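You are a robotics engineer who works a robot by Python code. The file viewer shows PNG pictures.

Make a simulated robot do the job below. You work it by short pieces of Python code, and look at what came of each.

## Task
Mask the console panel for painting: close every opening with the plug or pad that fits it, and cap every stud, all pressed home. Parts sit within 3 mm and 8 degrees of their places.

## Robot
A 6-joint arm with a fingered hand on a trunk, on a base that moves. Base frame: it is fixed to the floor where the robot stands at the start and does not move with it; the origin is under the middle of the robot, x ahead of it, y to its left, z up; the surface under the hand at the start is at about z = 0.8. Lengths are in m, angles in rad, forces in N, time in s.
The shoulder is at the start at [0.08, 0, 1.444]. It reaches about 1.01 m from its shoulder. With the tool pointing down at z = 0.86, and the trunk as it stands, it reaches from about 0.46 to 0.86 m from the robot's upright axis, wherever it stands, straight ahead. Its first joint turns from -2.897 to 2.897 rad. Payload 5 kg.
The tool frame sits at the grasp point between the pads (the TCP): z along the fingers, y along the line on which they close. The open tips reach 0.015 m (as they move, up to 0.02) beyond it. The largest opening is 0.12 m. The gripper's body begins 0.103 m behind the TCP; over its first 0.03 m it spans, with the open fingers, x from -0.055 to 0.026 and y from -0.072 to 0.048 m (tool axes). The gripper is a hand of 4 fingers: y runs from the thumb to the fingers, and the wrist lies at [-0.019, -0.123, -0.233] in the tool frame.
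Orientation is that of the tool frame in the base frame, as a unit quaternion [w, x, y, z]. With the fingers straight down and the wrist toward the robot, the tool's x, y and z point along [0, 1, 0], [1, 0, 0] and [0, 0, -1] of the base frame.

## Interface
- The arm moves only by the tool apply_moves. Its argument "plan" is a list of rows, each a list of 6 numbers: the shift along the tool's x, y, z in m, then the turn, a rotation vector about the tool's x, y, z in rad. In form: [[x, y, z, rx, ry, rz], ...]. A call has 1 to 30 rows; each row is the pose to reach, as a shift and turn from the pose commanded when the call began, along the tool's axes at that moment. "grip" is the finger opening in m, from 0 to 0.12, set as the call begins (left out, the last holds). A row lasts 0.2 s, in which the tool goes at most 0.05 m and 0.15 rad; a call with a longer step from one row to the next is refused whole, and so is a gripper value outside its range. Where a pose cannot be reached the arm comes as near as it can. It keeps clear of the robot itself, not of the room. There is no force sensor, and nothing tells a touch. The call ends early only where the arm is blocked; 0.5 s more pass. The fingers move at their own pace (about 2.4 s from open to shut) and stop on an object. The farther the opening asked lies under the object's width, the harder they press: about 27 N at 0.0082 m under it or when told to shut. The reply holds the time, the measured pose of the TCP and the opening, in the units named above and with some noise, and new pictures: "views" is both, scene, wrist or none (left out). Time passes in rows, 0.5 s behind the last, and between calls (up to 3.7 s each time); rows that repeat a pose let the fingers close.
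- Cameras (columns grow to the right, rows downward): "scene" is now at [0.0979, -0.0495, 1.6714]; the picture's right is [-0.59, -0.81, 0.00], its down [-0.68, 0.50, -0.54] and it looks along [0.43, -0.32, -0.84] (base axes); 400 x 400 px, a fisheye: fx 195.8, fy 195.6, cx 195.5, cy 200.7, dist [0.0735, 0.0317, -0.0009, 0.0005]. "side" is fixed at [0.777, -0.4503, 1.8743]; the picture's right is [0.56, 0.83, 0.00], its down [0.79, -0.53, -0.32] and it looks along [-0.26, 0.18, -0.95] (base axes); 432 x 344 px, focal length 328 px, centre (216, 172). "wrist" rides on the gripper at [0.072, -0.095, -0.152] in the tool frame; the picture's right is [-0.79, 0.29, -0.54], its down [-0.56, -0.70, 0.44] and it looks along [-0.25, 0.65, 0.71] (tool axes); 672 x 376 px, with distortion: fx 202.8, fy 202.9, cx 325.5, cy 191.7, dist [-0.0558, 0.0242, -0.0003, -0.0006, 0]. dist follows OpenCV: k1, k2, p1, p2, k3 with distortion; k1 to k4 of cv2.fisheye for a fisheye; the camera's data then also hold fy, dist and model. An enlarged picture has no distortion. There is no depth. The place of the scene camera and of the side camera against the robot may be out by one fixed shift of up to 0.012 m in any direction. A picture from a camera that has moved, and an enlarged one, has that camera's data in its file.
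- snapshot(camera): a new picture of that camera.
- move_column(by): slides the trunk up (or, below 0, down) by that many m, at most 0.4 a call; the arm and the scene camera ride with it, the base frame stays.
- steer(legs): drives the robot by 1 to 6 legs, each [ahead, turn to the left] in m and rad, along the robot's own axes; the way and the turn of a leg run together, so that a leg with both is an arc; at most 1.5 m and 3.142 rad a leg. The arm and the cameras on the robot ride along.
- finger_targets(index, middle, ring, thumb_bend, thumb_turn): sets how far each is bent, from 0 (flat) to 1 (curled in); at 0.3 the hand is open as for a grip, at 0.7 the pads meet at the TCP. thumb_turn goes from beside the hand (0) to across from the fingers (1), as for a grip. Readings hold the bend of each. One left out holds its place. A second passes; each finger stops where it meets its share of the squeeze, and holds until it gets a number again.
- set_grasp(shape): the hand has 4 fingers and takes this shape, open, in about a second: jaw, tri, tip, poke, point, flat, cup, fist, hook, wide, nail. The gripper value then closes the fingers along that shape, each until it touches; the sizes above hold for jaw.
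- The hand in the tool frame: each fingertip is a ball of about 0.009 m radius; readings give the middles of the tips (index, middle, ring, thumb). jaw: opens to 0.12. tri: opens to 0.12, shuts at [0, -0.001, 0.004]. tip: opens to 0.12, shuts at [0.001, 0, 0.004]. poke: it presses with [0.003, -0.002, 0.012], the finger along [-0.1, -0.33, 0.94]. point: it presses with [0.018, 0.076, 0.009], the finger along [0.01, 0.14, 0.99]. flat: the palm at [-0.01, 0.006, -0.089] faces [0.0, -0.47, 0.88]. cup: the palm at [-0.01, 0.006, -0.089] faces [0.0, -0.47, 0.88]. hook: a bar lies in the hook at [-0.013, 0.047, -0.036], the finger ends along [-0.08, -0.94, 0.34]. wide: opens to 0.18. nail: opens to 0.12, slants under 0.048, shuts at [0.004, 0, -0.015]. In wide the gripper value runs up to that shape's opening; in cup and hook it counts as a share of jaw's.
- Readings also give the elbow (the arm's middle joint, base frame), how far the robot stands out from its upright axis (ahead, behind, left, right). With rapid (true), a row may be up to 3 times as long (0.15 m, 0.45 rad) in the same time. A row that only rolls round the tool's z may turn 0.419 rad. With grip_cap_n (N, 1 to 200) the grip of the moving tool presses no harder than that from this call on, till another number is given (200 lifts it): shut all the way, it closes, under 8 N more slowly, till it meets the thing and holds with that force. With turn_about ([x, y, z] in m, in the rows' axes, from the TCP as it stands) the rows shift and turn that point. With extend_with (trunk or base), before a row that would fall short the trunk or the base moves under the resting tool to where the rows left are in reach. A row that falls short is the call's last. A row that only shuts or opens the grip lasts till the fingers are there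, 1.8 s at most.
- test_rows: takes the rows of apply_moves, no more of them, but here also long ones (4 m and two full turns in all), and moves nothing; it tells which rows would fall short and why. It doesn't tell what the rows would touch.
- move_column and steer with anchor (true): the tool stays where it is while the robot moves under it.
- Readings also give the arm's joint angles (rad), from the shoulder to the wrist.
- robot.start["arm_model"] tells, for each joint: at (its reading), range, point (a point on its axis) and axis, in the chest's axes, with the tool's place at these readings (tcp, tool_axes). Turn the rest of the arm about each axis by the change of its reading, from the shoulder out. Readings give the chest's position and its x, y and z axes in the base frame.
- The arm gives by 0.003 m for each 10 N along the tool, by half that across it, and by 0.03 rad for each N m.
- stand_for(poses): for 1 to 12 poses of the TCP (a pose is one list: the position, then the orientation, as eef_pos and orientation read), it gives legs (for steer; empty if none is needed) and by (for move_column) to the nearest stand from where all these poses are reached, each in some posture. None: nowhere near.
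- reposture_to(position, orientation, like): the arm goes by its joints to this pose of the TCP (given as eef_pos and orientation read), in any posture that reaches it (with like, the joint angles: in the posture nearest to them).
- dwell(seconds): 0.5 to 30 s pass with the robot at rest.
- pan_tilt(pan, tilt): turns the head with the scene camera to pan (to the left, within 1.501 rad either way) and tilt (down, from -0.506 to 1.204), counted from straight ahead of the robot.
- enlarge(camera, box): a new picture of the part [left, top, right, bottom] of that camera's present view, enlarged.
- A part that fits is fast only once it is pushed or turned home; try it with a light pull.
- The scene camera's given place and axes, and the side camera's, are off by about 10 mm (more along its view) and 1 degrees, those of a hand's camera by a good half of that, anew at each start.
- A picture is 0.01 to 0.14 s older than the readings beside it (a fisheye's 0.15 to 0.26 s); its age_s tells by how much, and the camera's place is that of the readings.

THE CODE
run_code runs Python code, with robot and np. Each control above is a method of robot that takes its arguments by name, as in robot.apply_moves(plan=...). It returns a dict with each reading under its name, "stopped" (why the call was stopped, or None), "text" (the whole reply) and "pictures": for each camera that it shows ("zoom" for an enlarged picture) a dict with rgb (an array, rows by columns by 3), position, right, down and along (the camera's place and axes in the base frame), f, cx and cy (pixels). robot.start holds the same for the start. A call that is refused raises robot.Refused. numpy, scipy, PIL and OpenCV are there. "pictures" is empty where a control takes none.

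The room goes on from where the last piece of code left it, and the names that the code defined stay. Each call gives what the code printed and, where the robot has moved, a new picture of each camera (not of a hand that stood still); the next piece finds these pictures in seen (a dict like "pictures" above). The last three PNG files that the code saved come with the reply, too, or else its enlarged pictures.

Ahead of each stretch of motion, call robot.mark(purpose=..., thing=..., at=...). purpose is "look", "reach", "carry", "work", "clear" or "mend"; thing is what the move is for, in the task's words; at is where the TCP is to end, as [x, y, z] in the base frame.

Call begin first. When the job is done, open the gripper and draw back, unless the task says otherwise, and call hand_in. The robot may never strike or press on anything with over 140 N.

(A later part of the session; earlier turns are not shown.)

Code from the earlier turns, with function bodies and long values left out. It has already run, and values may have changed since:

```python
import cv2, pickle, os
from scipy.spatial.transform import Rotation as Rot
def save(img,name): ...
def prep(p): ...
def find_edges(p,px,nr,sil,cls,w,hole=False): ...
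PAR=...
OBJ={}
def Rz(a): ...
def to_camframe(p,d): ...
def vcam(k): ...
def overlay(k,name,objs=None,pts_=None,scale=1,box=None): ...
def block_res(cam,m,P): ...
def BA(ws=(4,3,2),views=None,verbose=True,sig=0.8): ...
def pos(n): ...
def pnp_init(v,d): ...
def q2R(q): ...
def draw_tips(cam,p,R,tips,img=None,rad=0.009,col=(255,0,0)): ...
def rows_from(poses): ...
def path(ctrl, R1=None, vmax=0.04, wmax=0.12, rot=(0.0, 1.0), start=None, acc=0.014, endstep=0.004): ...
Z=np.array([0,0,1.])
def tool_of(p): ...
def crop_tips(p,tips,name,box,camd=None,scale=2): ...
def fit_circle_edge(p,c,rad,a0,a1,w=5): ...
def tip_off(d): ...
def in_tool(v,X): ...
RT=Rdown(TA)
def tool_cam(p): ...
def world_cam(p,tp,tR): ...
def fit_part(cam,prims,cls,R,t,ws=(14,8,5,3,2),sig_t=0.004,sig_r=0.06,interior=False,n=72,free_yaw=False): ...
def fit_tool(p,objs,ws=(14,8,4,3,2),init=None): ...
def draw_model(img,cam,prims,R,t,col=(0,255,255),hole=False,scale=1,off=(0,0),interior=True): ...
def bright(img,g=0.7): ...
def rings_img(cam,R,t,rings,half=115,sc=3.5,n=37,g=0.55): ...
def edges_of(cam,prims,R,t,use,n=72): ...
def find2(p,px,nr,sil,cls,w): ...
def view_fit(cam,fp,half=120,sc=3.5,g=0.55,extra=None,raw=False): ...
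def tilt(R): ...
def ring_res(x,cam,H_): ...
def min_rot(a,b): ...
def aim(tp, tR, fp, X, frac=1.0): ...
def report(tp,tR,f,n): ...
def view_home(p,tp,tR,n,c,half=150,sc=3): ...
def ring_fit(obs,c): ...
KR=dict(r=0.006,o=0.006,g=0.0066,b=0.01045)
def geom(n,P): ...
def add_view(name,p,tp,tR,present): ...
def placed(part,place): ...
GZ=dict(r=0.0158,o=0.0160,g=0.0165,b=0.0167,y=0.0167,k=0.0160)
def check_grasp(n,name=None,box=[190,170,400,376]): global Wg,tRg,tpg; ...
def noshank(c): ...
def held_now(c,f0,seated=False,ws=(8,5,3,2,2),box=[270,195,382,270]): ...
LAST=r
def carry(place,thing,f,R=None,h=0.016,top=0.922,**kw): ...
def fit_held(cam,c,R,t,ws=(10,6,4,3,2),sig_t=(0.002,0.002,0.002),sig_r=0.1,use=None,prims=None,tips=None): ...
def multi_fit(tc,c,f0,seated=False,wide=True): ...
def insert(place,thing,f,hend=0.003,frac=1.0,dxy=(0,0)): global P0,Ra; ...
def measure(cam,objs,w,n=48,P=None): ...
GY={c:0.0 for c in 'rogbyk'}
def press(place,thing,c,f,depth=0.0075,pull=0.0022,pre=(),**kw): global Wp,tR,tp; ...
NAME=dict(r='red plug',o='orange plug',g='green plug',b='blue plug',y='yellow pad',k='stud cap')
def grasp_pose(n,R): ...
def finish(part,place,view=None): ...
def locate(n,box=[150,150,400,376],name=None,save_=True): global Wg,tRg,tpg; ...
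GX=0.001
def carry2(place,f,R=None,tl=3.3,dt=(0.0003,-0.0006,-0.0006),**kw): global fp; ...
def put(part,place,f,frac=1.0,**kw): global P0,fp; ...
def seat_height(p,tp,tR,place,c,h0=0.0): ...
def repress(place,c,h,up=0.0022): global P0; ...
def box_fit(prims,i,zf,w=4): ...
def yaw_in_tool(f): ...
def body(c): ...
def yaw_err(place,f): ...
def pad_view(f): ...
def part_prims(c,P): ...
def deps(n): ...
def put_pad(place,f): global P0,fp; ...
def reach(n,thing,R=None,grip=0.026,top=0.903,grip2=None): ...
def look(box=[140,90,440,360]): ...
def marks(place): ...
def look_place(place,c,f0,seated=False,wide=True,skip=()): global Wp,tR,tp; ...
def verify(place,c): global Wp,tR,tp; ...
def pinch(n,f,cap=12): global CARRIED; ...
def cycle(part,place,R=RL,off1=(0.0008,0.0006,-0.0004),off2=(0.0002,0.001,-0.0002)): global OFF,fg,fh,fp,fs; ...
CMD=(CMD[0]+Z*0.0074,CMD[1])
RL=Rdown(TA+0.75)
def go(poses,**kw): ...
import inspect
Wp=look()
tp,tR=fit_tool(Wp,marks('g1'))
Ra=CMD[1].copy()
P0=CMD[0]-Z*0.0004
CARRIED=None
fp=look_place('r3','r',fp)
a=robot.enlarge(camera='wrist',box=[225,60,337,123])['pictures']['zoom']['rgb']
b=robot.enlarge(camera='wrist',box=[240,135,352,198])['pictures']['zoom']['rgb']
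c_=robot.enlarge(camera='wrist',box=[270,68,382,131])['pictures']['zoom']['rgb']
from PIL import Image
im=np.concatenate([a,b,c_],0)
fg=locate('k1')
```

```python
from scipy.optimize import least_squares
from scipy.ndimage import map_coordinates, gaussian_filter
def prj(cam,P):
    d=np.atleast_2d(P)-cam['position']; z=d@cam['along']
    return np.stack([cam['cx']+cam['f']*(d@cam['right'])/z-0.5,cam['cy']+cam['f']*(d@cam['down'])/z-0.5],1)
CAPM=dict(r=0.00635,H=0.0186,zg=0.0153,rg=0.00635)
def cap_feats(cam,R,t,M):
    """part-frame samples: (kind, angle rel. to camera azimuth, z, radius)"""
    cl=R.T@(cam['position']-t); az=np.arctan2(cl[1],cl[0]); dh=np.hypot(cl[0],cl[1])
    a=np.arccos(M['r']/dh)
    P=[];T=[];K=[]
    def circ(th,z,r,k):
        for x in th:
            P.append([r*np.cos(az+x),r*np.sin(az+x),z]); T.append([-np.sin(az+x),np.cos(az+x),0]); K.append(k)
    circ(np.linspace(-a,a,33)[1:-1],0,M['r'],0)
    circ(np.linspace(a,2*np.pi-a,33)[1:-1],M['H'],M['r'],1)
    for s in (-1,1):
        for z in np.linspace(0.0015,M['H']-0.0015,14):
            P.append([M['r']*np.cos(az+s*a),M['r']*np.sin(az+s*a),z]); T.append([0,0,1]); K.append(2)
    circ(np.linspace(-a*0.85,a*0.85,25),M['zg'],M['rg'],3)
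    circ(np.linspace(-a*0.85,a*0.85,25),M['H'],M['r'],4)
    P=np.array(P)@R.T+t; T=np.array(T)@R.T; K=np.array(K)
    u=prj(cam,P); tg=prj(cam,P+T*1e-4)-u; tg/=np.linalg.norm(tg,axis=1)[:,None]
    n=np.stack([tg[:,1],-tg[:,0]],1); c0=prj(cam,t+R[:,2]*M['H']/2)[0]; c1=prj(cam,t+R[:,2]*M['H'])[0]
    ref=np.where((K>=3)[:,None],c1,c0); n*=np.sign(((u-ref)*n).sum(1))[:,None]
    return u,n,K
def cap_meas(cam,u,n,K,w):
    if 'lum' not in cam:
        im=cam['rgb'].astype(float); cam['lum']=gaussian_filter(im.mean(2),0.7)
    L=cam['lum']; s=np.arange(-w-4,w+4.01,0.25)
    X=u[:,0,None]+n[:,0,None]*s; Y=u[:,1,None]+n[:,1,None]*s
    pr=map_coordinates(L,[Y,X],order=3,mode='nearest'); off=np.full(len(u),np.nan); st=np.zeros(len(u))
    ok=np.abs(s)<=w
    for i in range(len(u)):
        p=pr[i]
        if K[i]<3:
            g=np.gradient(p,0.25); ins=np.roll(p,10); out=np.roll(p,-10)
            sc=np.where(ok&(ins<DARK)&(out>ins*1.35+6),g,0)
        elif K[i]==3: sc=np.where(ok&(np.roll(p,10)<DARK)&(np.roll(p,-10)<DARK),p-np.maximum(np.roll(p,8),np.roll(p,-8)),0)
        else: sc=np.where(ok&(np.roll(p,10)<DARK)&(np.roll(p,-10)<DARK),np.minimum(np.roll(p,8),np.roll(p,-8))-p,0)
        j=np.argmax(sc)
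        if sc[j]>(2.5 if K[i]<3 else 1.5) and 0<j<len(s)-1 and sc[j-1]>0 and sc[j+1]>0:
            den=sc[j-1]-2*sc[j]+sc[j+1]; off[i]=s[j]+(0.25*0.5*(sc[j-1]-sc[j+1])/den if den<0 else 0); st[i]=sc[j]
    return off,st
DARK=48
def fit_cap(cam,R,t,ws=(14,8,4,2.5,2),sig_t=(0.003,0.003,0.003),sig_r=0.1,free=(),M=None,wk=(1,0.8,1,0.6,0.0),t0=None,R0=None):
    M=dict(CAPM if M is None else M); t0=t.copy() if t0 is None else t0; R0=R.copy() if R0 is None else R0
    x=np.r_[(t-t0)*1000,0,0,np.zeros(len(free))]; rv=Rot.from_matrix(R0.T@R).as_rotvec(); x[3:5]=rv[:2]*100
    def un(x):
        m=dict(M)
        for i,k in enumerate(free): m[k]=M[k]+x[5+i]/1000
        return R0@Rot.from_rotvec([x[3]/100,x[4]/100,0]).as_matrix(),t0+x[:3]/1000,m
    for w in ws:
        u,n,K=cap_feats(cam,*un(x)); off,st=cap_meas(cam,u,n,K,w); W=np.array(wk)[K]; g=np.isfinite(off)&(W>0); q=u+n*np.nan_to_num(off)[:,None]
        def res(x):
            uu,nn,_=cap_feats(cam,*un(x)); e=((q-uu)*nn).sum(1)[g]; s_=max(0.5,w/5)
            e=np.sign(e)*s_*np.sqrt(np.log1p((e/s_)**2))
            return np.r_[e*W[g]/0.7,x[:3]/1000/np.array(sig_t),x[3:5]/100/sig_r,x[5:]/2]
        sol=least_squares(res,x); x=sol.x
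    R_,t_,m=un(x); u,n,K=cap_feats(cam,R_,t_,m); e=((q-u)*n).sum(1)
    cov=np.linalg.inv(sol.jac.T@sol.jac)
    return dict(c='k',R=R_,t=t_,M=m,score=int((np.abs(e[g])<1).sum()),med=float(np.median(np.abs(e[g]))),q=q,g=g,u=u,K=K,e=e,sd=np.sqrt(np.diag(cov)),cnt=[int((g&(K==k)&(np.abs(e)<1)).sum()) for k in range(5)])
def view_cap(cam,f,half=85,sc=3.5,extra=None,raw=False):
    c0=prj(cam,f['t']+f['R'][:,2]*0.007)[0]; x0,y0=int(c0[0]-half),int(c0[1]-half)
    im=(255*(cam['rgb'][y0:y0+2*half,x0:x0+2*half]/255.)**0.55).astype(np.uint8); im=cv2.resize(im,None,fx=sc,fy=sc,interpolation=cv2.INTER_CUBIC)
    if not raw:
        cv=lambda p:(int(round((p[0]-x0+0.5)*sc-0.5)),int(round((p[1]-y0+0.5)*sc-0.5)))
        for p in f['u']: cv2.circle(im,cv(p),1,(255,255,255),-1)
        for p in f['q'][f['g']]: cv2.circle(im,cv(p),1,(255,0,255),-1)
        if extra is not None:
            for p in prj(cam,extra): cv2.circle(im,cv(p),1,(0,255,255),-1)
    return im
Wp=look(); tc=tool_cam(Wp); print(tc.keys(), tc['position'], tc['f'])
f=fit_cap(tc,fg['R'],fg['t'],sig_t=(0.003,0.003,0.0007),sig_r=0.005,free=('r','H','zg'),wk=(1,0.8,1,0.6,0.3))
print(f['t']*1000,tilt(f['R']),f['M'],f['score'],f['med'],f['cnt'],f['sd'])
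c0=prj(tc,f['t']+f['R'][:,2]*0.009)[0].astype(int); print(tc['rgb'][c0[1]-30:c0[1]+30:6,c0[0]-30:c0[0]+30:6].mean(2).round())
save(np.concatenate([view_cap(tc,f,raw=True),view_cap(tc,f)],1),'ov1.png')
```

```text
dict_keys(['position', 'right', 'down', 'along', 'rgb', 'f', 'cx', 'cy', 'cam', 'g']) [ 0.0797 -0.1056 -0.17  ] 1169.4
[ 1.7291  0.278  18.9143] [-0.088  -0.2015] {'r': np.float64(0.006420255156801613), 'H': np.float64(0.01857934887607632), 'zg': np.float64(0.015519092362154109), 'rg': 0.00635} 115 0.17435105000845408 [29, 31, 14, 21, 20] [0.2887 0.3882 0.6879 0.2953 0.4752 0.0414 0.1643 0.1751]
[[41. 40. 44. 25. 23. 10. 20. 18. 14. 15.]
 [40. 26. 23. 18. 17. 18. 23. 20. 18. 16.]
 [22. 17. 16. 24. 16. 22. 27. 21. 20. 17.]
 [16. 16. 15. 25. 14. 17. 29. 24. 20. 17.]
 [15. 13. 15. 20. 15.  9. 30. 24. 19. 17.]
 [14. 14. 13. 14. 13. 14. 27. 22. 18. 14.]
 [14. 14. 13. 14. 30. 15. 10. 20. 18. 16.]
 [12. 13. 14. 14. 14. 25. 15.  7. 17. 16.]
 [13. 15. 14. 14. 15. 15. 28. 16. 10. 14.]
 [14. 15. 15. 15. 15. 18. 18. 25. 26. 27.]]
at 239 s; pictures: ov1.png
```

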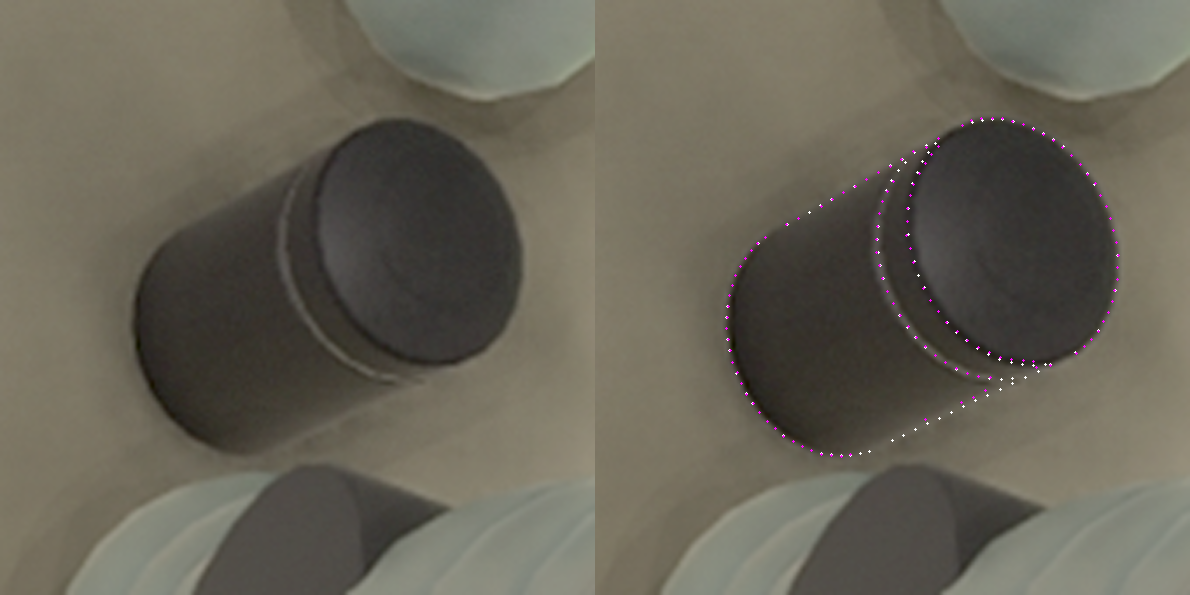

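```python
src=inspect.getsource(cap_feats).replace("circ(np.linspace(-a*0.85,a*0.85,25),M['H'],M['r'],4)","circ(np.linspace(-a*0.85,a*0.85,25),M['Hd'],M['rd'],4)")
exec(src)
CAPM.update(f['M']); CAPM.update(Hd=0.0188,rd=0.0062)
f=fit_cap(tc,f['R'],f['t'],ws=(4,3,2,2),sig_t=(0.003,0.003,0.0002),sig_r=0.005,free=('r','H','zg','Hd','rd','rg'),wk=(1,0.8,1,0.6,0.6))
print(f['t']*1000,tilt(f['R']),{k:round(v*1000,2) for k,v in f['M'].items()},f['score'],f['med'],f['cnt'])
CAPM.update(f['M']); WK=(1,0.8,1,0.7,0.7)
fg=f
def rep_cap(f):
    q=(np.array(LAST['fingertips'])[[0,3]]-f['t'])@f['R']*1000
    print('  cap in hand',np.round(f['t']*1000,2),np.round(tilt(f['R']),1),'score',f['score'],f['cnt'],'med %.2f'%f['med'],'sd',np.round(f['sd'][:3],2),'| tips r',np.round(np.hypot(q[:,0],q[:,1]),1),'z',np.round(q[:,2],1))
def pinch_cap(n,f,cap=12):
    global CARRIED,Wp,tc
    CARRIED=n
    e=f['t']-np.array([GX,0,GZ['k']]); assert np.abs(e).max()<0.0035 and f['score']>70,('off',e)
    fix=np.where(np.abs(e)>[0.0006,0.0015,0.0009],e*0.8,0); print('  grasp error',np.round(e*1000,2))
    r=go([(CMD[0]+CMD[1]@fix,CMD[1])]*(4 if fix.any() else 1),grip=0.0,grip_cap_n=cap); print(r['fingertips'])
    Wp=look(); tc=tool_cam(Wp)
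    f2=fit_cap(tc,f['R'],f['t']-fix,sig_t=(0.002,0.002,0.0006),sig_r=0.03,wk=WK); rep_cap(f2)
    save(np.concatenate([view_cap(tc,f2,raw=True),view_cap(tc,f2)],1),'ov1.png'); return f2
fh=pinch_cap('k1',fg)
```

```text
[ 1.7265  0.277  18.9152] [-0.0765 -0.1717] {'r': np.float64(6.42), 'H': np.float64(18.57), 'zg': np.float64(15.31), 'rg': np.float64(6.24), 'Hd': np.float64(18.09), 'rd': np.float64(6.11)} 119 0.1475108381257094 [29, 31, 14, 21, 24]
  grasp error [ 0.73  0.28 -0.08]
t 240.9 rows 4 err(tool) mm [-2.2  0.5 -0.4] mrad [ 0.5 -2.8 -1.7] w 0.0069 
[[0.0028, 0.0104, 0.0056], [-0.0115, -0.0032, -0.0691], [-0.0331, -0.006, -0.0771], [0.0002, -0.0143, 0.0032]]
  cap in hand [ 1.72 -2.01 18.25] [-1.   3.6] score 71 [15, 26, 9, 11, 10] med 0.24 sd [0.17 0.27 0.43] | tips r [11.7 13.3] z [13.4 14.3]
at 241 s; pictures: scene, wrist, side, ov1.png
```

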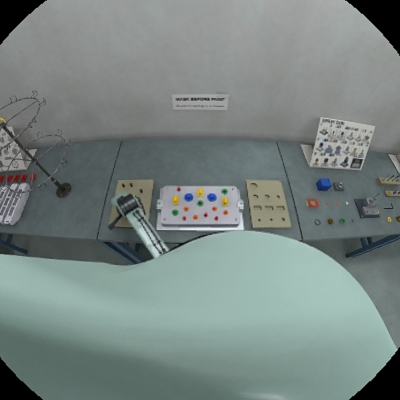

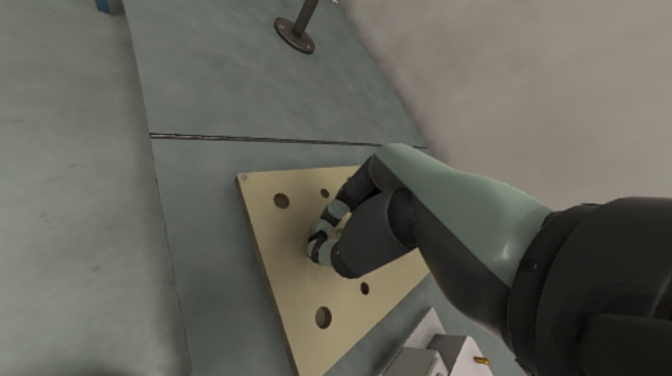

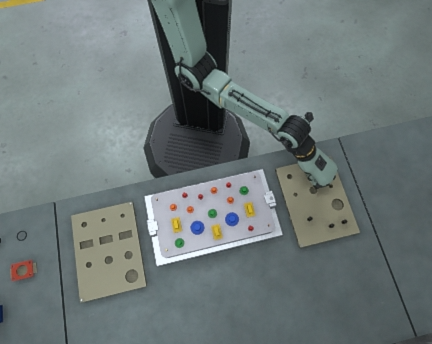

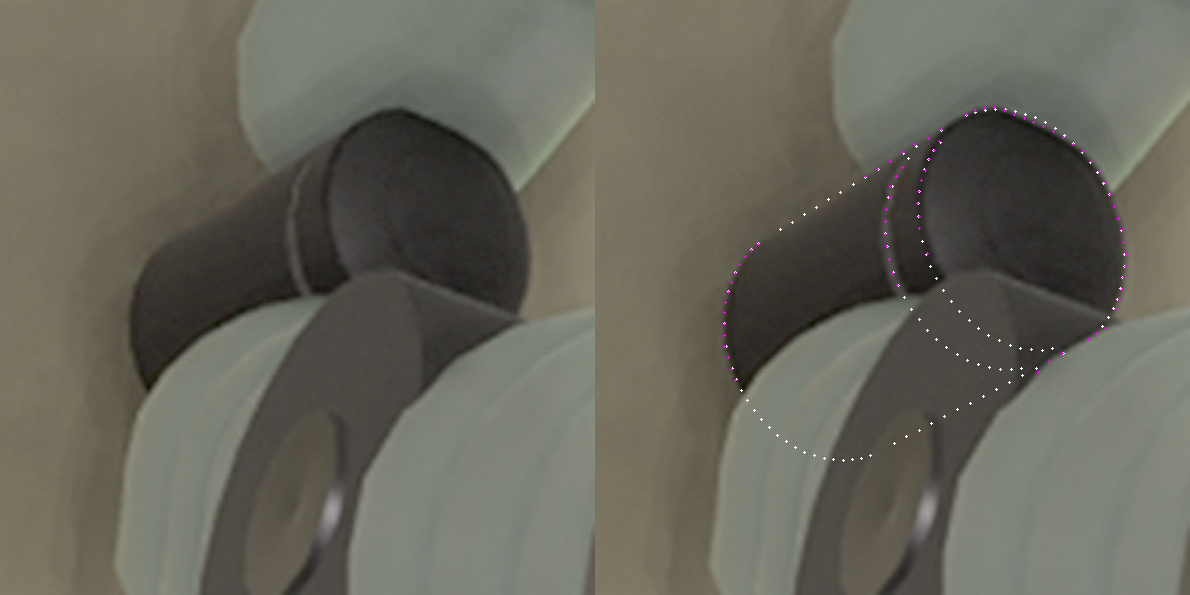

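```python
def cap_meas(cam,u,n,K,w):
    if 'lum' not in cam:
        im=cam['rgb'].astype(float); cam['lum']=gaussian_filter(im.mean(2),0.7)
        sm=gaussian_filter(im,(1,1,0)); cam['grn']=(sm[...,1]-sm[...,0])/(sm.mean(2)+8)
    L=cam['lum']; s=np.arange(-w-4,w+4.01,0.25)
    X=u[:,0,None]+n[:,0,None]*s; Y=u[:,1,None]+n[:,1,None]*s
    pr=map_coordinates(L,[Y,X],order=3,mode='nearest'); gr=map_coordinates(cam['grn'],[Y,X],order=1,mode='nearest')
    off=np.full(len(u),np.nan); st=np.zeros(len(u)); ok=np.abs(s)<=w
    for i in range(len(u)):
        p=pr[i]
        if K[i]<3:
            g=np.gradient(p,0.25); ins=np.roll(p,10); out=np.roll(p,-10)
            m=ok&(ins<DARK)&(out>ins*1.2+4)
            if K[i]<2: m&=np.roll(gr[i],-14)<0.05
            sc=np.where(m,g,0)
        elif K[i]==3: sc=np.where(ok&(np.roll(p,10)<DARK)&(np.roll(p,-10)<DARK),p-np.maximum(np.roll(p,8),np.roll(p,-8)),0)
        else: sc=np.where(ok&(np.roll(p,10)<DARK)&(np.roll(p,-10)<DARK),np.minimum(np.roll(p,8),np.roll(p,-8))-p,0)
        j=np.argmax(sc)
        if sc[j]>(1.8 if K[i]<3 else 1.5) and 0<j<len(s)-1 and sc[j-1]>0 and sc[j+1]>0:
            den=sc[j-1]-2*sc[j]+sc[j+1]; off[i]=s[j]+(0.25*0.5*(sc[j-1]-sc[j+1])/den if den<0 else 0); st[i]=sc[j]
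    return off,st
tc=tool_cam(Wp); tc.pop('lum',None)
fh=fit_cap(tc,fh['R'],fh['t'],ws=(4,3,2,2),sig_t=(0.002,0.002,0.0006),sig_r=0.05,wk=WK,t0=np.array([0.0017,-0.001,0.0186])); rep_cap(fh)
save(np.concatenate([view_cap(tc,fh,raw=True),view_cap(tc,fh)],1),'ov0.png')
def upright(R,f,frac=1.0):
    a=R@f['R'][:,2]; return Rot.from_rotvec(np.cross(a,Z)*frac).as_matrix()@R
def stud_pts(place):
    th=np.linspace(0,2*np.pi,24,endpoint=False); c=np.stack([np.cos(th),np.sin(th),0*th],1)
    return np.r_[pos(place)+c*0.003,pos(place)+c*0.003+Z*0.0115,pos(place)+c*0.002+Z*0.0125]
def look_cap(place,f0,sz=0.0006,name='ov1.png'):
    global Wp,tp,tR,tc
    Wp=look(); tp,tR=fit_tool(Wp,marks(place)); print('  true-cmd',np.round(RT.T@(tp-CMD[0])*1000,2))
    tc=tool_cam(Wp); tc.pop('lum',None)
    fs_=[fit_cap(tc,f0['R'],f0['t']+np.array(d)/1000,ws=ws,sig_t=(0.002,0.002,sz),sig_r=0.06,wk=WK,t0=f0['t']) for d,ws in [((0,0,0),(14,8,4,2.5,2)),((0,0,0),(6,4,2.5,2)),((1,0,0),(8,4,2.5,2)),((-1,0,0),(8,4,2.5,2)),((0,1,0),(8,4,2.5,2)),((0,-1,0),(8,4,2.5,2))]]
    f=max(fs_,key=lambda q:q['score']-q['med']*5); rep_cap(f)
    d=RT.T@(tp+tR@f['t']-pos(place))*1000
    print('  to stud (left,ahead) %.2f %.2f height %.2f tilt'%(d[0],d[1],-d[2]),np.round(tilt(RT.T@tR@f['R']),1)); f['d']=d
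    save(np.concatenate([view_cap(tc,f,half=100,sc=3,raw=True),view_cap(tc,f,half=100,sc=3,extra=(stud_pts(place)-tp)@tR)],1),name); return f
print(np.round(RT.T@upright(RL,fh)[:,2],3))
```

```text
cap in hand [ 1.75 -2.22 18.12] [-0.9  4.1] score 61 [15, 11, 14, 11, 10] med 0.17 sd [0.17 0.26 0.45] | tips r [11.8 13.2] z [13.4 14. ]
[0.037 0.063 0.997]
at 241 s; pictures: ov0.png
```

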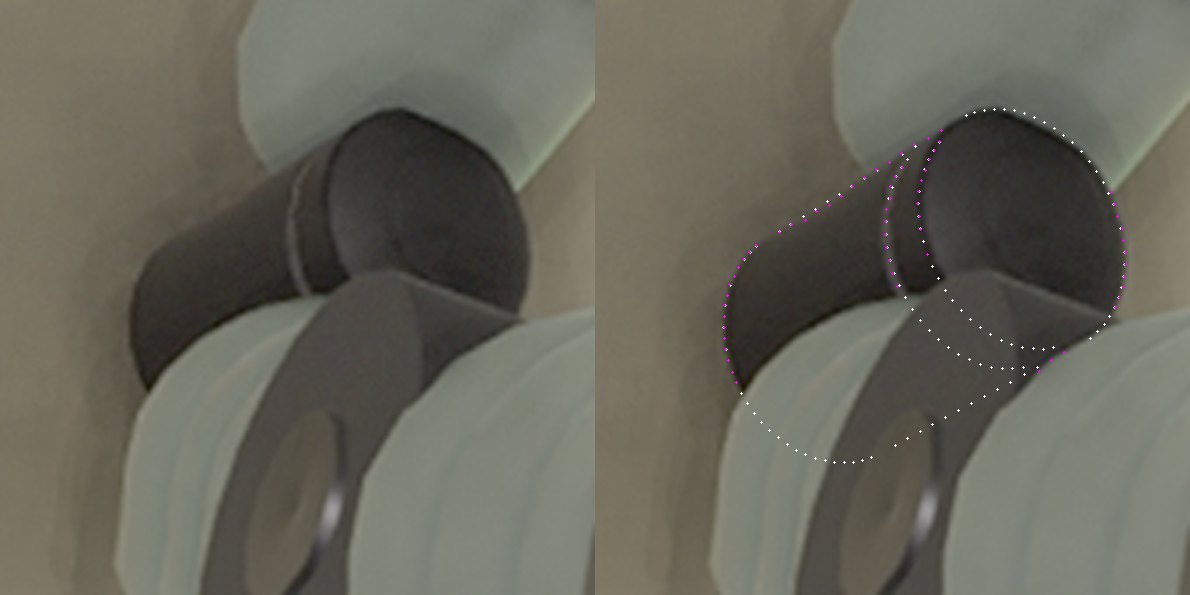

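```python
OFF=np.array((0.0002,0.001,-0.0002))
carry('s2',NAME['k'],fh,R=upright(RL,fh),h=0.0170,top=0.922)
fp=look_cap('s2',fh)
```

```text
t 243.8 rows 12 err(tool) mm [-0.5 -1.4  1.4] mrad [ 3.7 -3.  -6.3] w 0.0044 
[[0.0011, 0.011, 0.0064], [-0.0115, -0.0032, -0.0691], [-0.033, -0.005, -0.0782], [0.0021, -0.0145, 0.0023]]
  tool fit: objs ['P_b2', 'P_g2', 'P_o4', 'P_p2', 'P_r3', 'k2', 'k3', 'k4'] med 0.33 shift [-0.5  0.8 -0.1  1.   0.8 -1.5] sd [0.08 0.15 0.21]
  true-cmd [-0.77 -0.11  0.84]
  cap in hand [ 2.48 -2.13 17.92] [-0.6  4.6] score 59 [12, 11, 15, 9, 12] med 0.10 sd [0.17 0.27 0.44] | tips r [12.2 13.6] z [12.6 14.6]
  to stud (left,ahead) -1.08 -1.12 height 16.08 tilt [0.8 0.1]
at 244 s; pictures: scene, wrist, side, ov1.png
```

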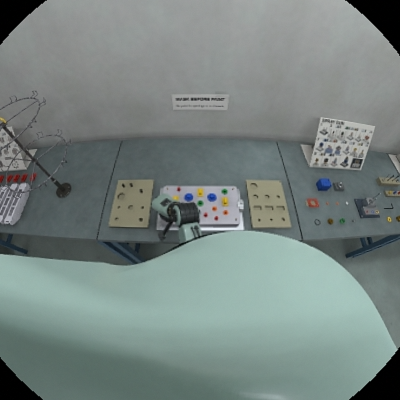

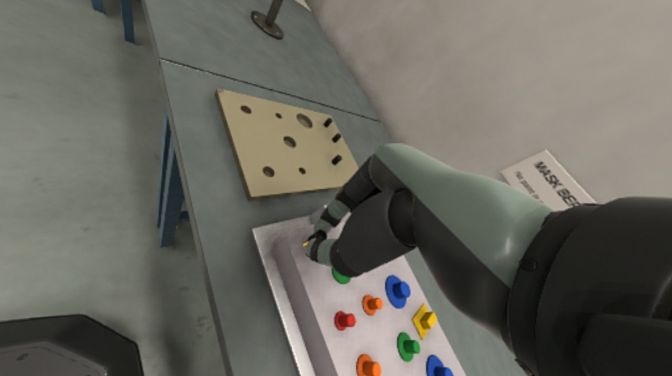

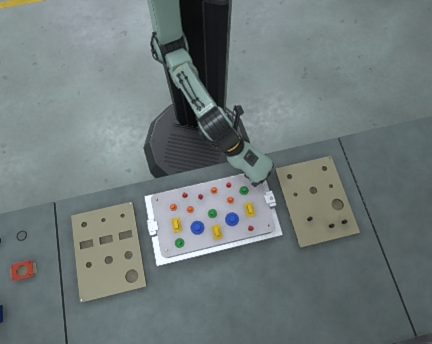

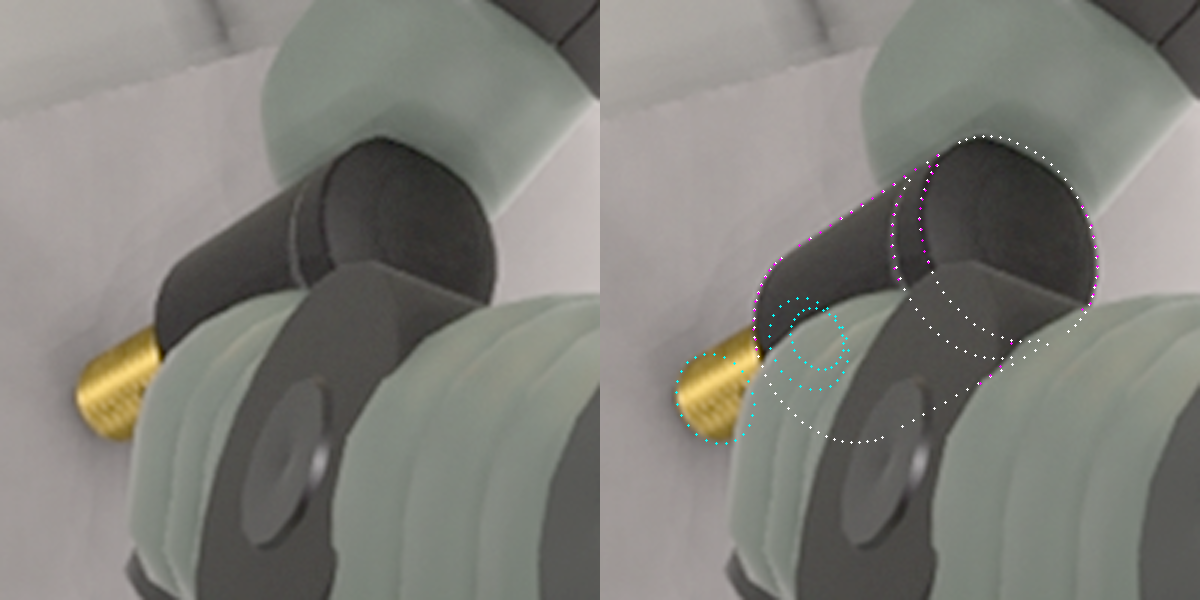

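```python
_cap_meas=cap_meas; HELD=[True]
def cap_meas(cam,u,n,K,w):
    off,st=_cap_meas(cam,u,n,K,w)
    if HELD[0]: off[(K<3)&(n[:,1]>0.55)]=np.nan
    return off,st
for z0,sz in [(0.0186,0.003),(0.0186,0.0006),(0.0186,0.0001),(0.018,0.0001)]:
    f=fit_cap(tc,fp['R'],fp['t'],ws=(4,2.5,2),sig_t=(0.002,0.002,sz),sig_r=0.06,wk=WK,t0=np.array([*fp['t'][:2],z0])); rep_cap(f)
    print('   ',np.round(RT.T@(tp+tR@f['t']-pos('s2'))*1000,2),np.round(np.sqrt(np.mean(f['e'][f['g']]**2)),3))
```

```text
cap in hand [ 2.63 -2.36 17.54] [-0.6  4.5] score 58 [13, 11, 13, 9, 12] med 0.09 sd [0.25 0.38 0.64] | tips r [12.5 13.3] z [12.2 14.2]
    [ -1.14  -1.41 -16.44] 0.269
  cap in hand [ 2.4  -2.02 18.14] [-0.7  4.6] score 56 [13, 11, 13, 9, 10] med 0.11 sd [0.18 0.28 0.46] | tips r [12.1 13.7] z [12.8 14.8]
    [ -1.05  -0.97 -15.87] 0.304
  cap in hand [ 2.24 -1.77 18.58] [-0.7  4.8] score 56 [13, 11, 13, 9, 10] med 0.14 sd [0.06 0.12 0.1 ] | tips r [11.8 14. ] z [13.2 15.2]
    [ -0.99  -0.65 -15.45] 0.421
  cap in hand [ 2.46 -2.1  17.99] [-0.6  4.6] score 57 [13, 11, 13, 9, 11] med 0.11 sd [0.06 0.12 0.1 ] | tips r [12.2 13.6] z [12.6 14.6]
    [ -1.08  -1.08 -16.02] 0.296
at 244 s; pictures: none, as the robot has not moved
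```

```python
def aim_cap(place,f,frac=1.0):
    global P0,Ra
    D=Rot.from_rotvec(np.cross(tR@f['R'][:,2],Z)*frac).as_matrix()
    Ra=D@CMD[1]; P0=pos(place)-D@tR@f['t']-(tp-CMD[0])
    print('  move by',np.round(RT.T@(P0-CMD[0])*1000,2))
fp=fit_cap(tc,fp['R'],fp['t'],ws=(4,2.5,2),sig_t=(0.002,0.002,0.0004),sig_r=0.06,wk=WK,t0=np.array([*fp['t'][:2],0.0186])); rep_cap(fp)
aim_cap('s2',fp,frac=0.7)
robot.mark(purpose='carry',thing='stud cap',at=list(map(float,P0)))
r=go([(P0+Z*0.0148,Ra),(P0+Z*0.0138,Ra)])
f0=dict(fp); f0['t']=np.array([*fp['t'][:2],0.0186])
fp=look_cap('s2',f0,sz=0.0004)
```

```text
cap in hand [ 2.32 -1.9  18.36] [-0.7  4.7] score 56 [13, 11, 13, 9, 10] med 0.12 sd [0.14 0.22 0.35] | tips r [11.9 13.9] z [13. 15.]
  move by [ 0.85  0.76 15.67]
t 244.6 rows 2 err(tool) mm [-1.8 -0.5  1. ] mrad [ 2.1 -1.8  1.9] w 0.0044 
  tool fit: objs ['P_b2', 'P_g1', 'P_g2', 'P_o4', 'P_p2', 'P_r3', 'k2', 'k3', 'k4'] med 0.36 shift [-0.4  0.4  1.2  1.7  1.5 -1.2] sd [0.08 0.15 0.21]
  true-cmd [-0.42  0.11  0.26]
  cap in hand [ 1.84 -1.77 18.33] [-0.5  5.1] score 59 [13, 12, 14, 9, 11] med 0.16 sd [0.14 0.22 0.35] | tips r [11.7 14.7] z [13.  14.2]
  to stud (left,ahead) 0.08 0.62 height 14.43 tilt [0.7 0.3]
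at 245 s; pictures: scene, wrist, side, ov1.png
```

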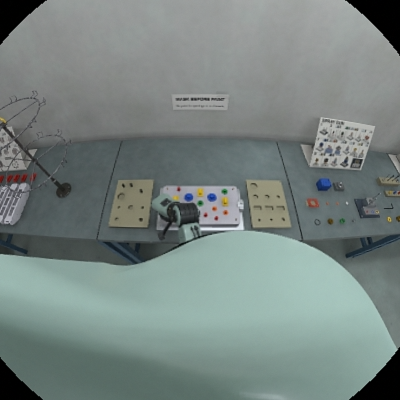

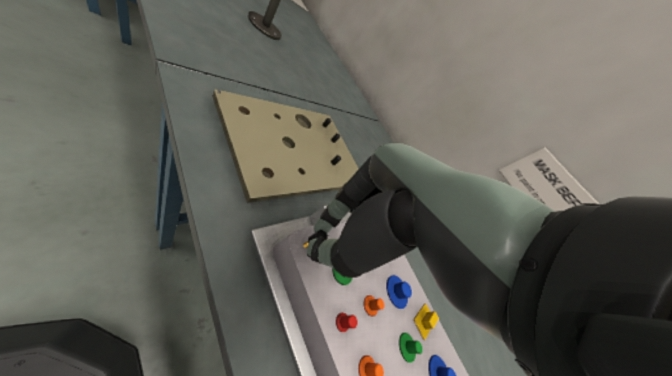

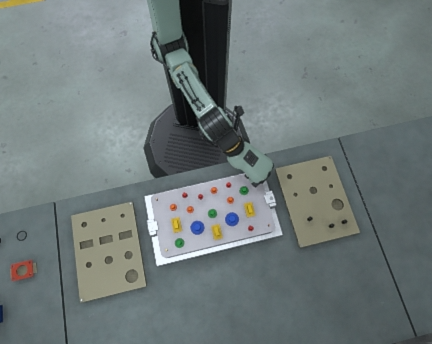

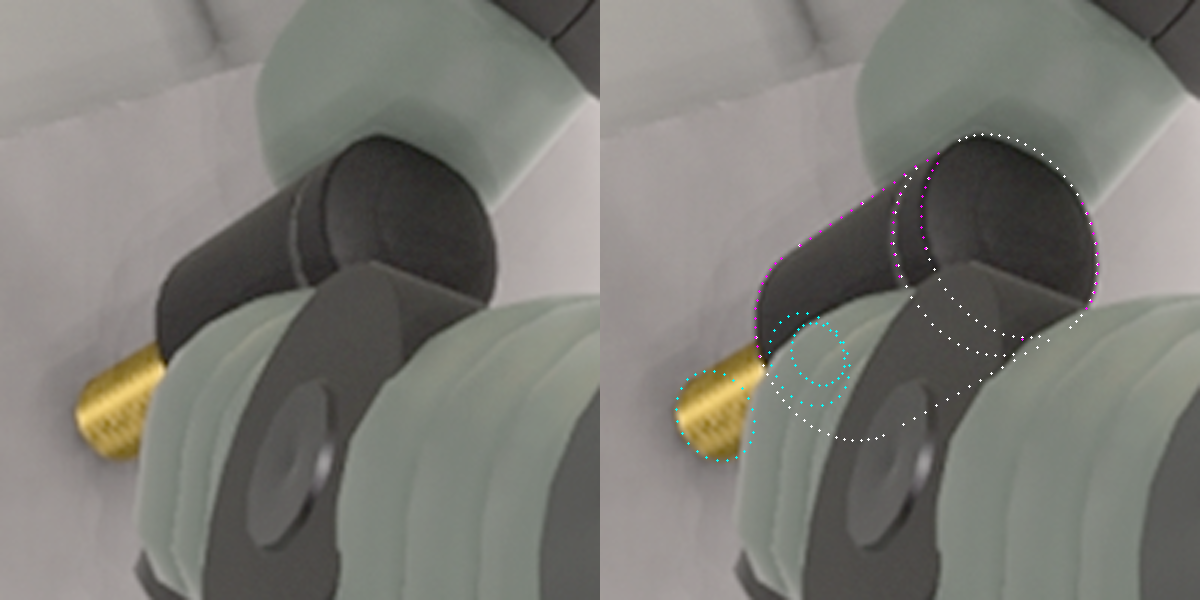

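```python
aim_cap('s2',fp,frac=0.0)
r=go([(P0+Z*0.013,Ra),(P0+Z*0.0113,Ra),(P0+Z*0.009,Ra)])
f0=dict(fp)
fp=look_cap('s2',f0,sz=0.0006)
```

```text
move by [-0.08 -0.62 14.43]
t 245.5 rows 3 err(tool) mm [-0.5  1.  -0.9] mrad [ 2.1 -1.8  1.9] w 0.0044 
  tool fit: objs ['P_b2', 'P_g2', 'P_o4', 'P_p2', 'P_r3', 'k2', 'k3', 'k4'] med 0.36 shift [-1.1  0.4 -0.6  0.7  1.5  0. ] sd [0.08 0.15 0.21]
  true-cmd [ 0.65  0.84 -1.33]
  cap in hand [ 1.52 -2.08 17.95] [1.1 5.7] score 55 [12, 11, 13, 9, 10] med 0.13 sd [0.18 0.28 0.46] | tips r [11.9 14.5] z [12.8 13.7]
  to stud (left,ahead) 0.61 0.68 height 10.95 tilt [ 2.3 -0.3]
at 246 s; pictures: scene, wrist, side, ov1.png
```

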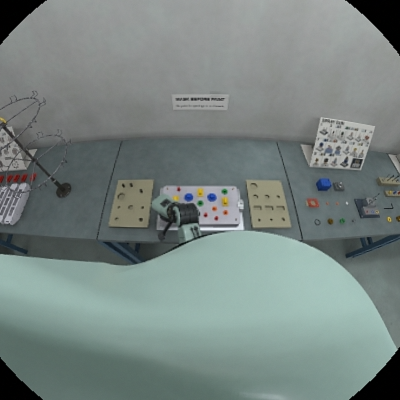

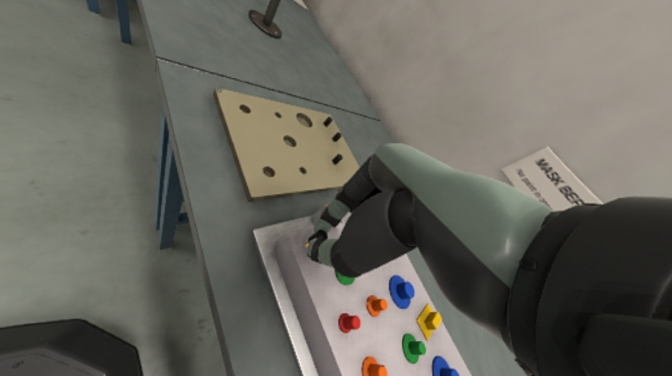

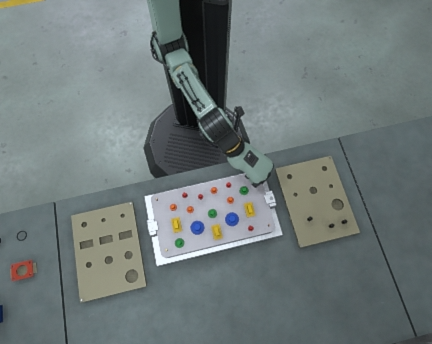

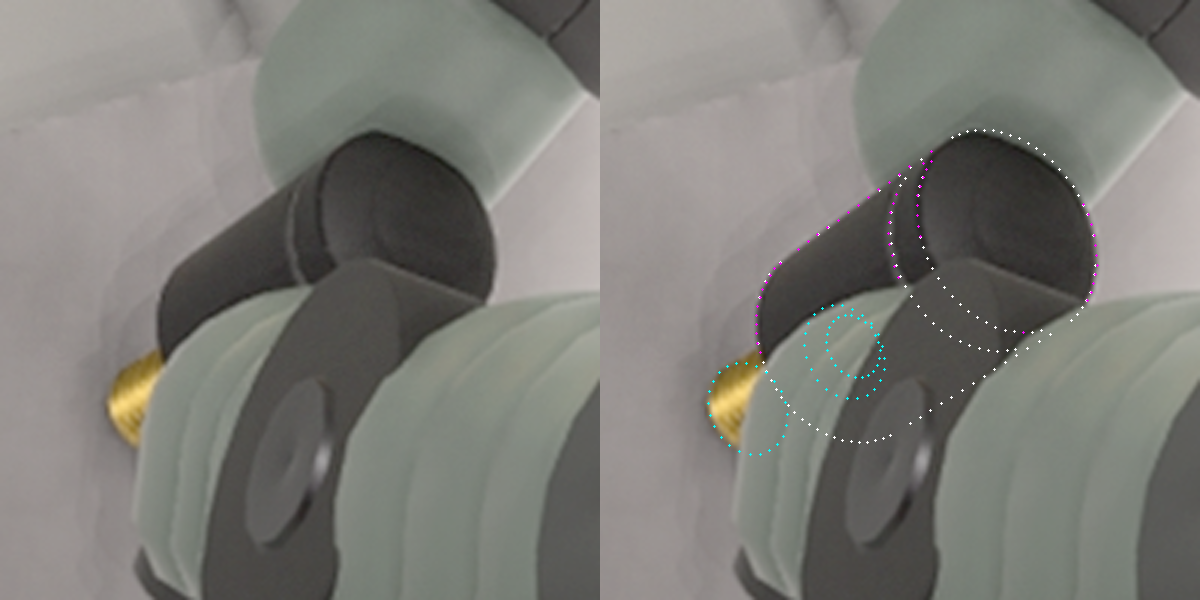

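```python
P0=P0+RT@np.array([-0.0007,-0.0005,0])
robot.mark(purpose='work',thing='stud cap',at=list(map(float,P0)))
r=go([(P0+Z*0.0082,Ra),(P0+Z*0.006,Ra)])
f0=dict(fp)
fp=look_cap('s2',f0,sz=0.0006)
```

```text
t 246.4 rows 2 err(tool) mm [-0.6 -0.3  0.3] mrad [ 2.1 -1.8  1.9] w 0.0044 
  tool fit: objs ['P_b2', 'P_g2', 'P_o4', 'P_p2', 'P_r3', 'k2', 'k3', 'k4'] med 0.33 shift [ 0.5  1.1  0.2 -0.1  0.6 -1.1] sd [0.08 0.15 0.21]
  true-cmd [ 0.64  0.69 -0.25]
  cap in hand [ 1.78 -2.08 17.67] [0.5 5.1] score 59 [13, 12, 14, 10, 10] med 0.12 sd [0.17 0.27 0.45] | tips r [12.1 13.5] z [12.4 13.8]
  to stud (left,ahead) 0.08 -0.16 height 7.14 tilt [ 1.4 -0.3]
at 246 s; pictures: scene, wrist, side, ov1.png
```

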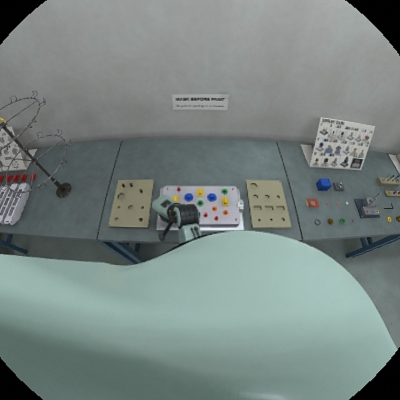

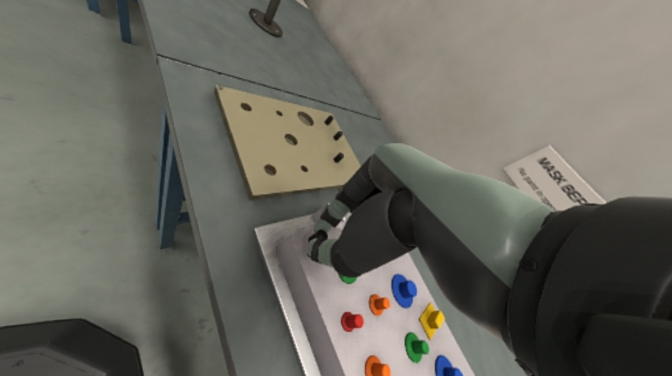

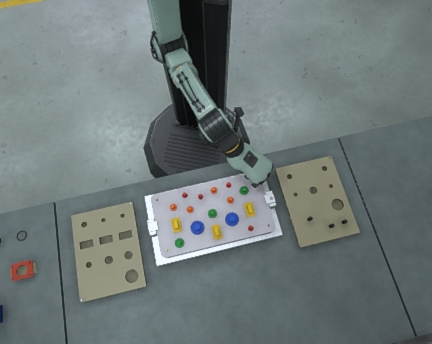

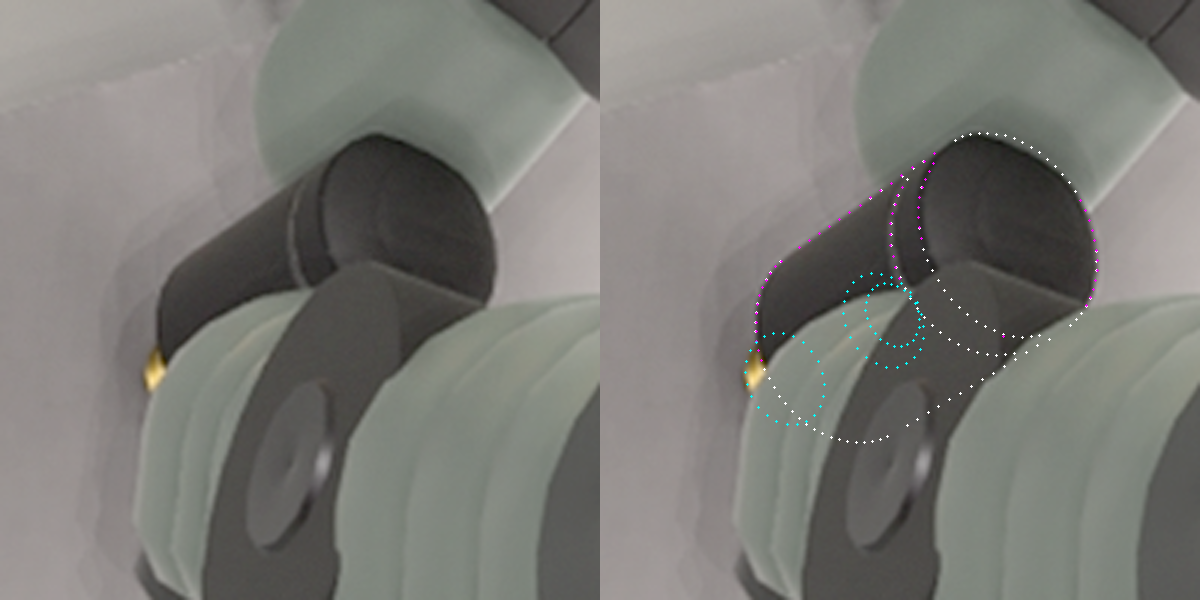

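```python
def seat_cap(p,tp_,tR_,place,held=True,h0=0.0):
    cam=dict(world_cam(p,tp_,tR_)); cam.pop('lum',None); HELD[0]=held
    out=[fit_cap(cam,np.eye(3),pos(place)+Z*h,ws=(8,5,3,2,2),sig_t=(0.0002,0.0002,0.004),sig_r=0.03,wk=WK) for h in (h0,h0+0.002)]
    HELD[0]=True
    f=max(out,key=lambda q:q['score']-5*q['med'])
    print('  SEAT %s height %.2f mm tilt'%(place,(f['t'][2]-PAR['zp'])*1000),np.round(RT.T@f['R'][:,2]*57.3,1)[:2],'off',np.round(RT.T@(f['t']-pos(place))*1000,2)[:2],'score',f['score'],f['cnt'],'med %.2f'%f['med'])
    return f,cam
def verify_cap(place):
    global Wp,tp,tR
    Wp=look(); tp,tR=fit_tool(Wp,marks(place)); print('  true-cmd',np.round(RT.T@(tp-CMD[0])*1000,2))
    f,cam=seat_cap(Wp,tp,tR,place); print('  seated in tool',np.round(tR.T@(f['t']-tp)*1000,2))
    save(np.concatenate([view_cap(cam,f,half=120,sc=2.5,raw=True),view_cap(cam,f,half=120,sc=2.5)],1),'ov1.png'); return f
def press_cap(place,depth=0.0075,pull=0.0012,pre=()):
    robot.mark(purpose='work',thing='stud cap',at=list(map(float,P0)))
    r=go([(P0+Z*h,Ra) for h in list(pre)+[-0.001,-depth*0.65,-depth,-depth-0.0003,-0.002,pull]]); print(r['fingertips'])
    return verify_cap(place)
aim_cap('s2',fp,frac=0.0)
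fs=press_cap('s2',pre=(0.003,))
```

```text
move by [-0.08  0.16  7.14]
t 248.0 rows 7 err(tool) mm [-0.2  0.6  0.6] mrad [ 2.1 -1.8  1.9] w 0.0038 
[[0.003, 0.0099, 0.0066], [-0.0115, -0.0032, -0.0691], [-0.033, -0.005, -0.0782], [-0.0005, -0.0149, 0.0028]]
  tool fit: objs ['P_b2', 'P_g2', 'P_o4', 'P_p2', 'P_r3', 'k2', 'k3', 'k4'] med 0.36 shift [-0.6  0.9 -0.4 -0.2  3.2  0.3] sd [0.08 0.15 0.2 ]
  true-cmd [0.82 0.95 0.79]
  SEAT s2 height 0.31 mm tilt [ 0.1 -0.1] off [ 0.09 -0.01] score 61 [14, 12, 14, 11, 10] med 0.15
  seated in tool [ 1.91 -2.33 17.49]
at 248 s; pictures: scene, wrist, side, ov1.png
```

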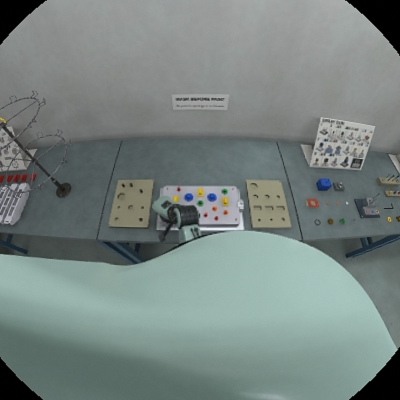

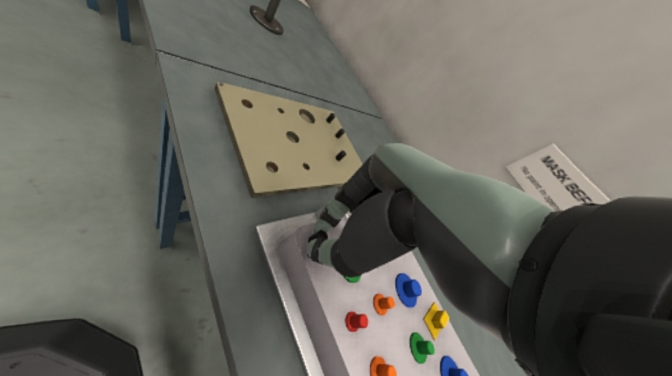

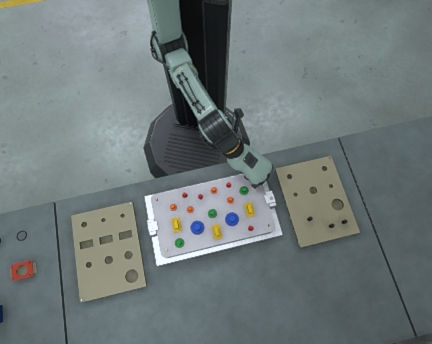

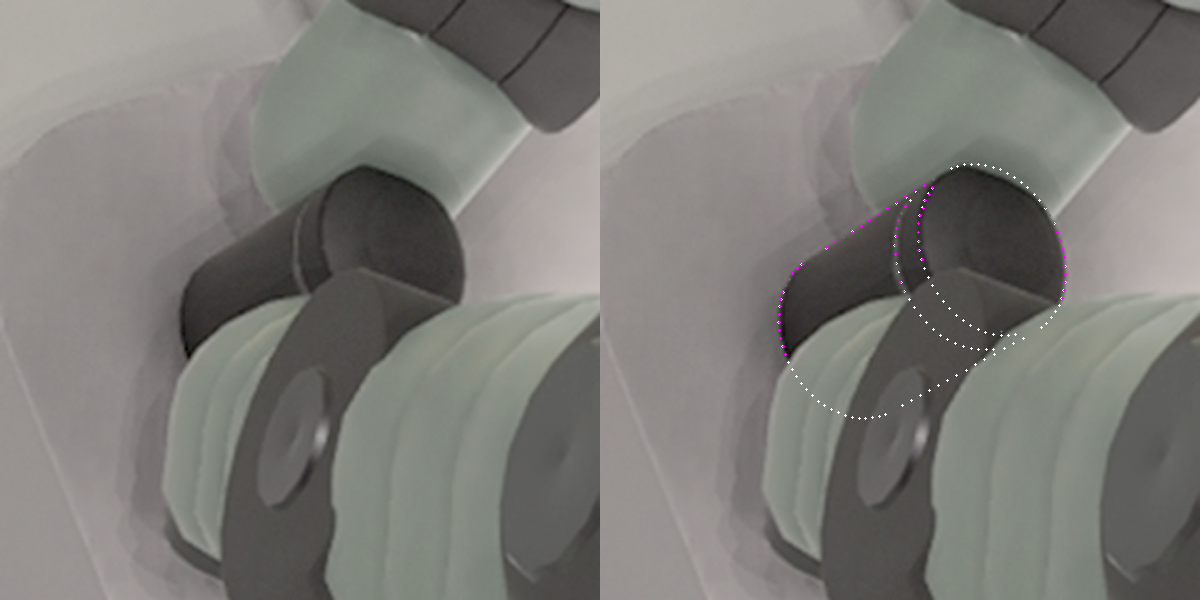

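```python
r=go([(P0+Z*0.0027,Ra)])
fs=verify_cap('s2')
```

```text
t 248.4 rows 1 err(tool) mm [-0.1  0.4  1.9] mrad [ 2.1 -1.8  1.9] w 0.0037 
  tool fit: objs ['P_b2', 'P_g2', 'P_o4', 'P_p2', 'P_r3', 'k2', 'k3', 'k4'] med 0.36 shift [-0.7  0.8 -0.4 -0.2  2.8  0.4] sd [0.08 0.15 0.2 ]
  true-cmd [0.78 0.82 1.96]
  SEAT s2 height 0.26 mm tilt [ 0.1 -0. ] off [ 0.06 -0.02] score 61 [14, 12, 14, 11, 10] med 0.13
  seated in tool [ 1.84 -2.26 17.88]
at 248 s; pictures: scene, wrist, side, ov1.png
```

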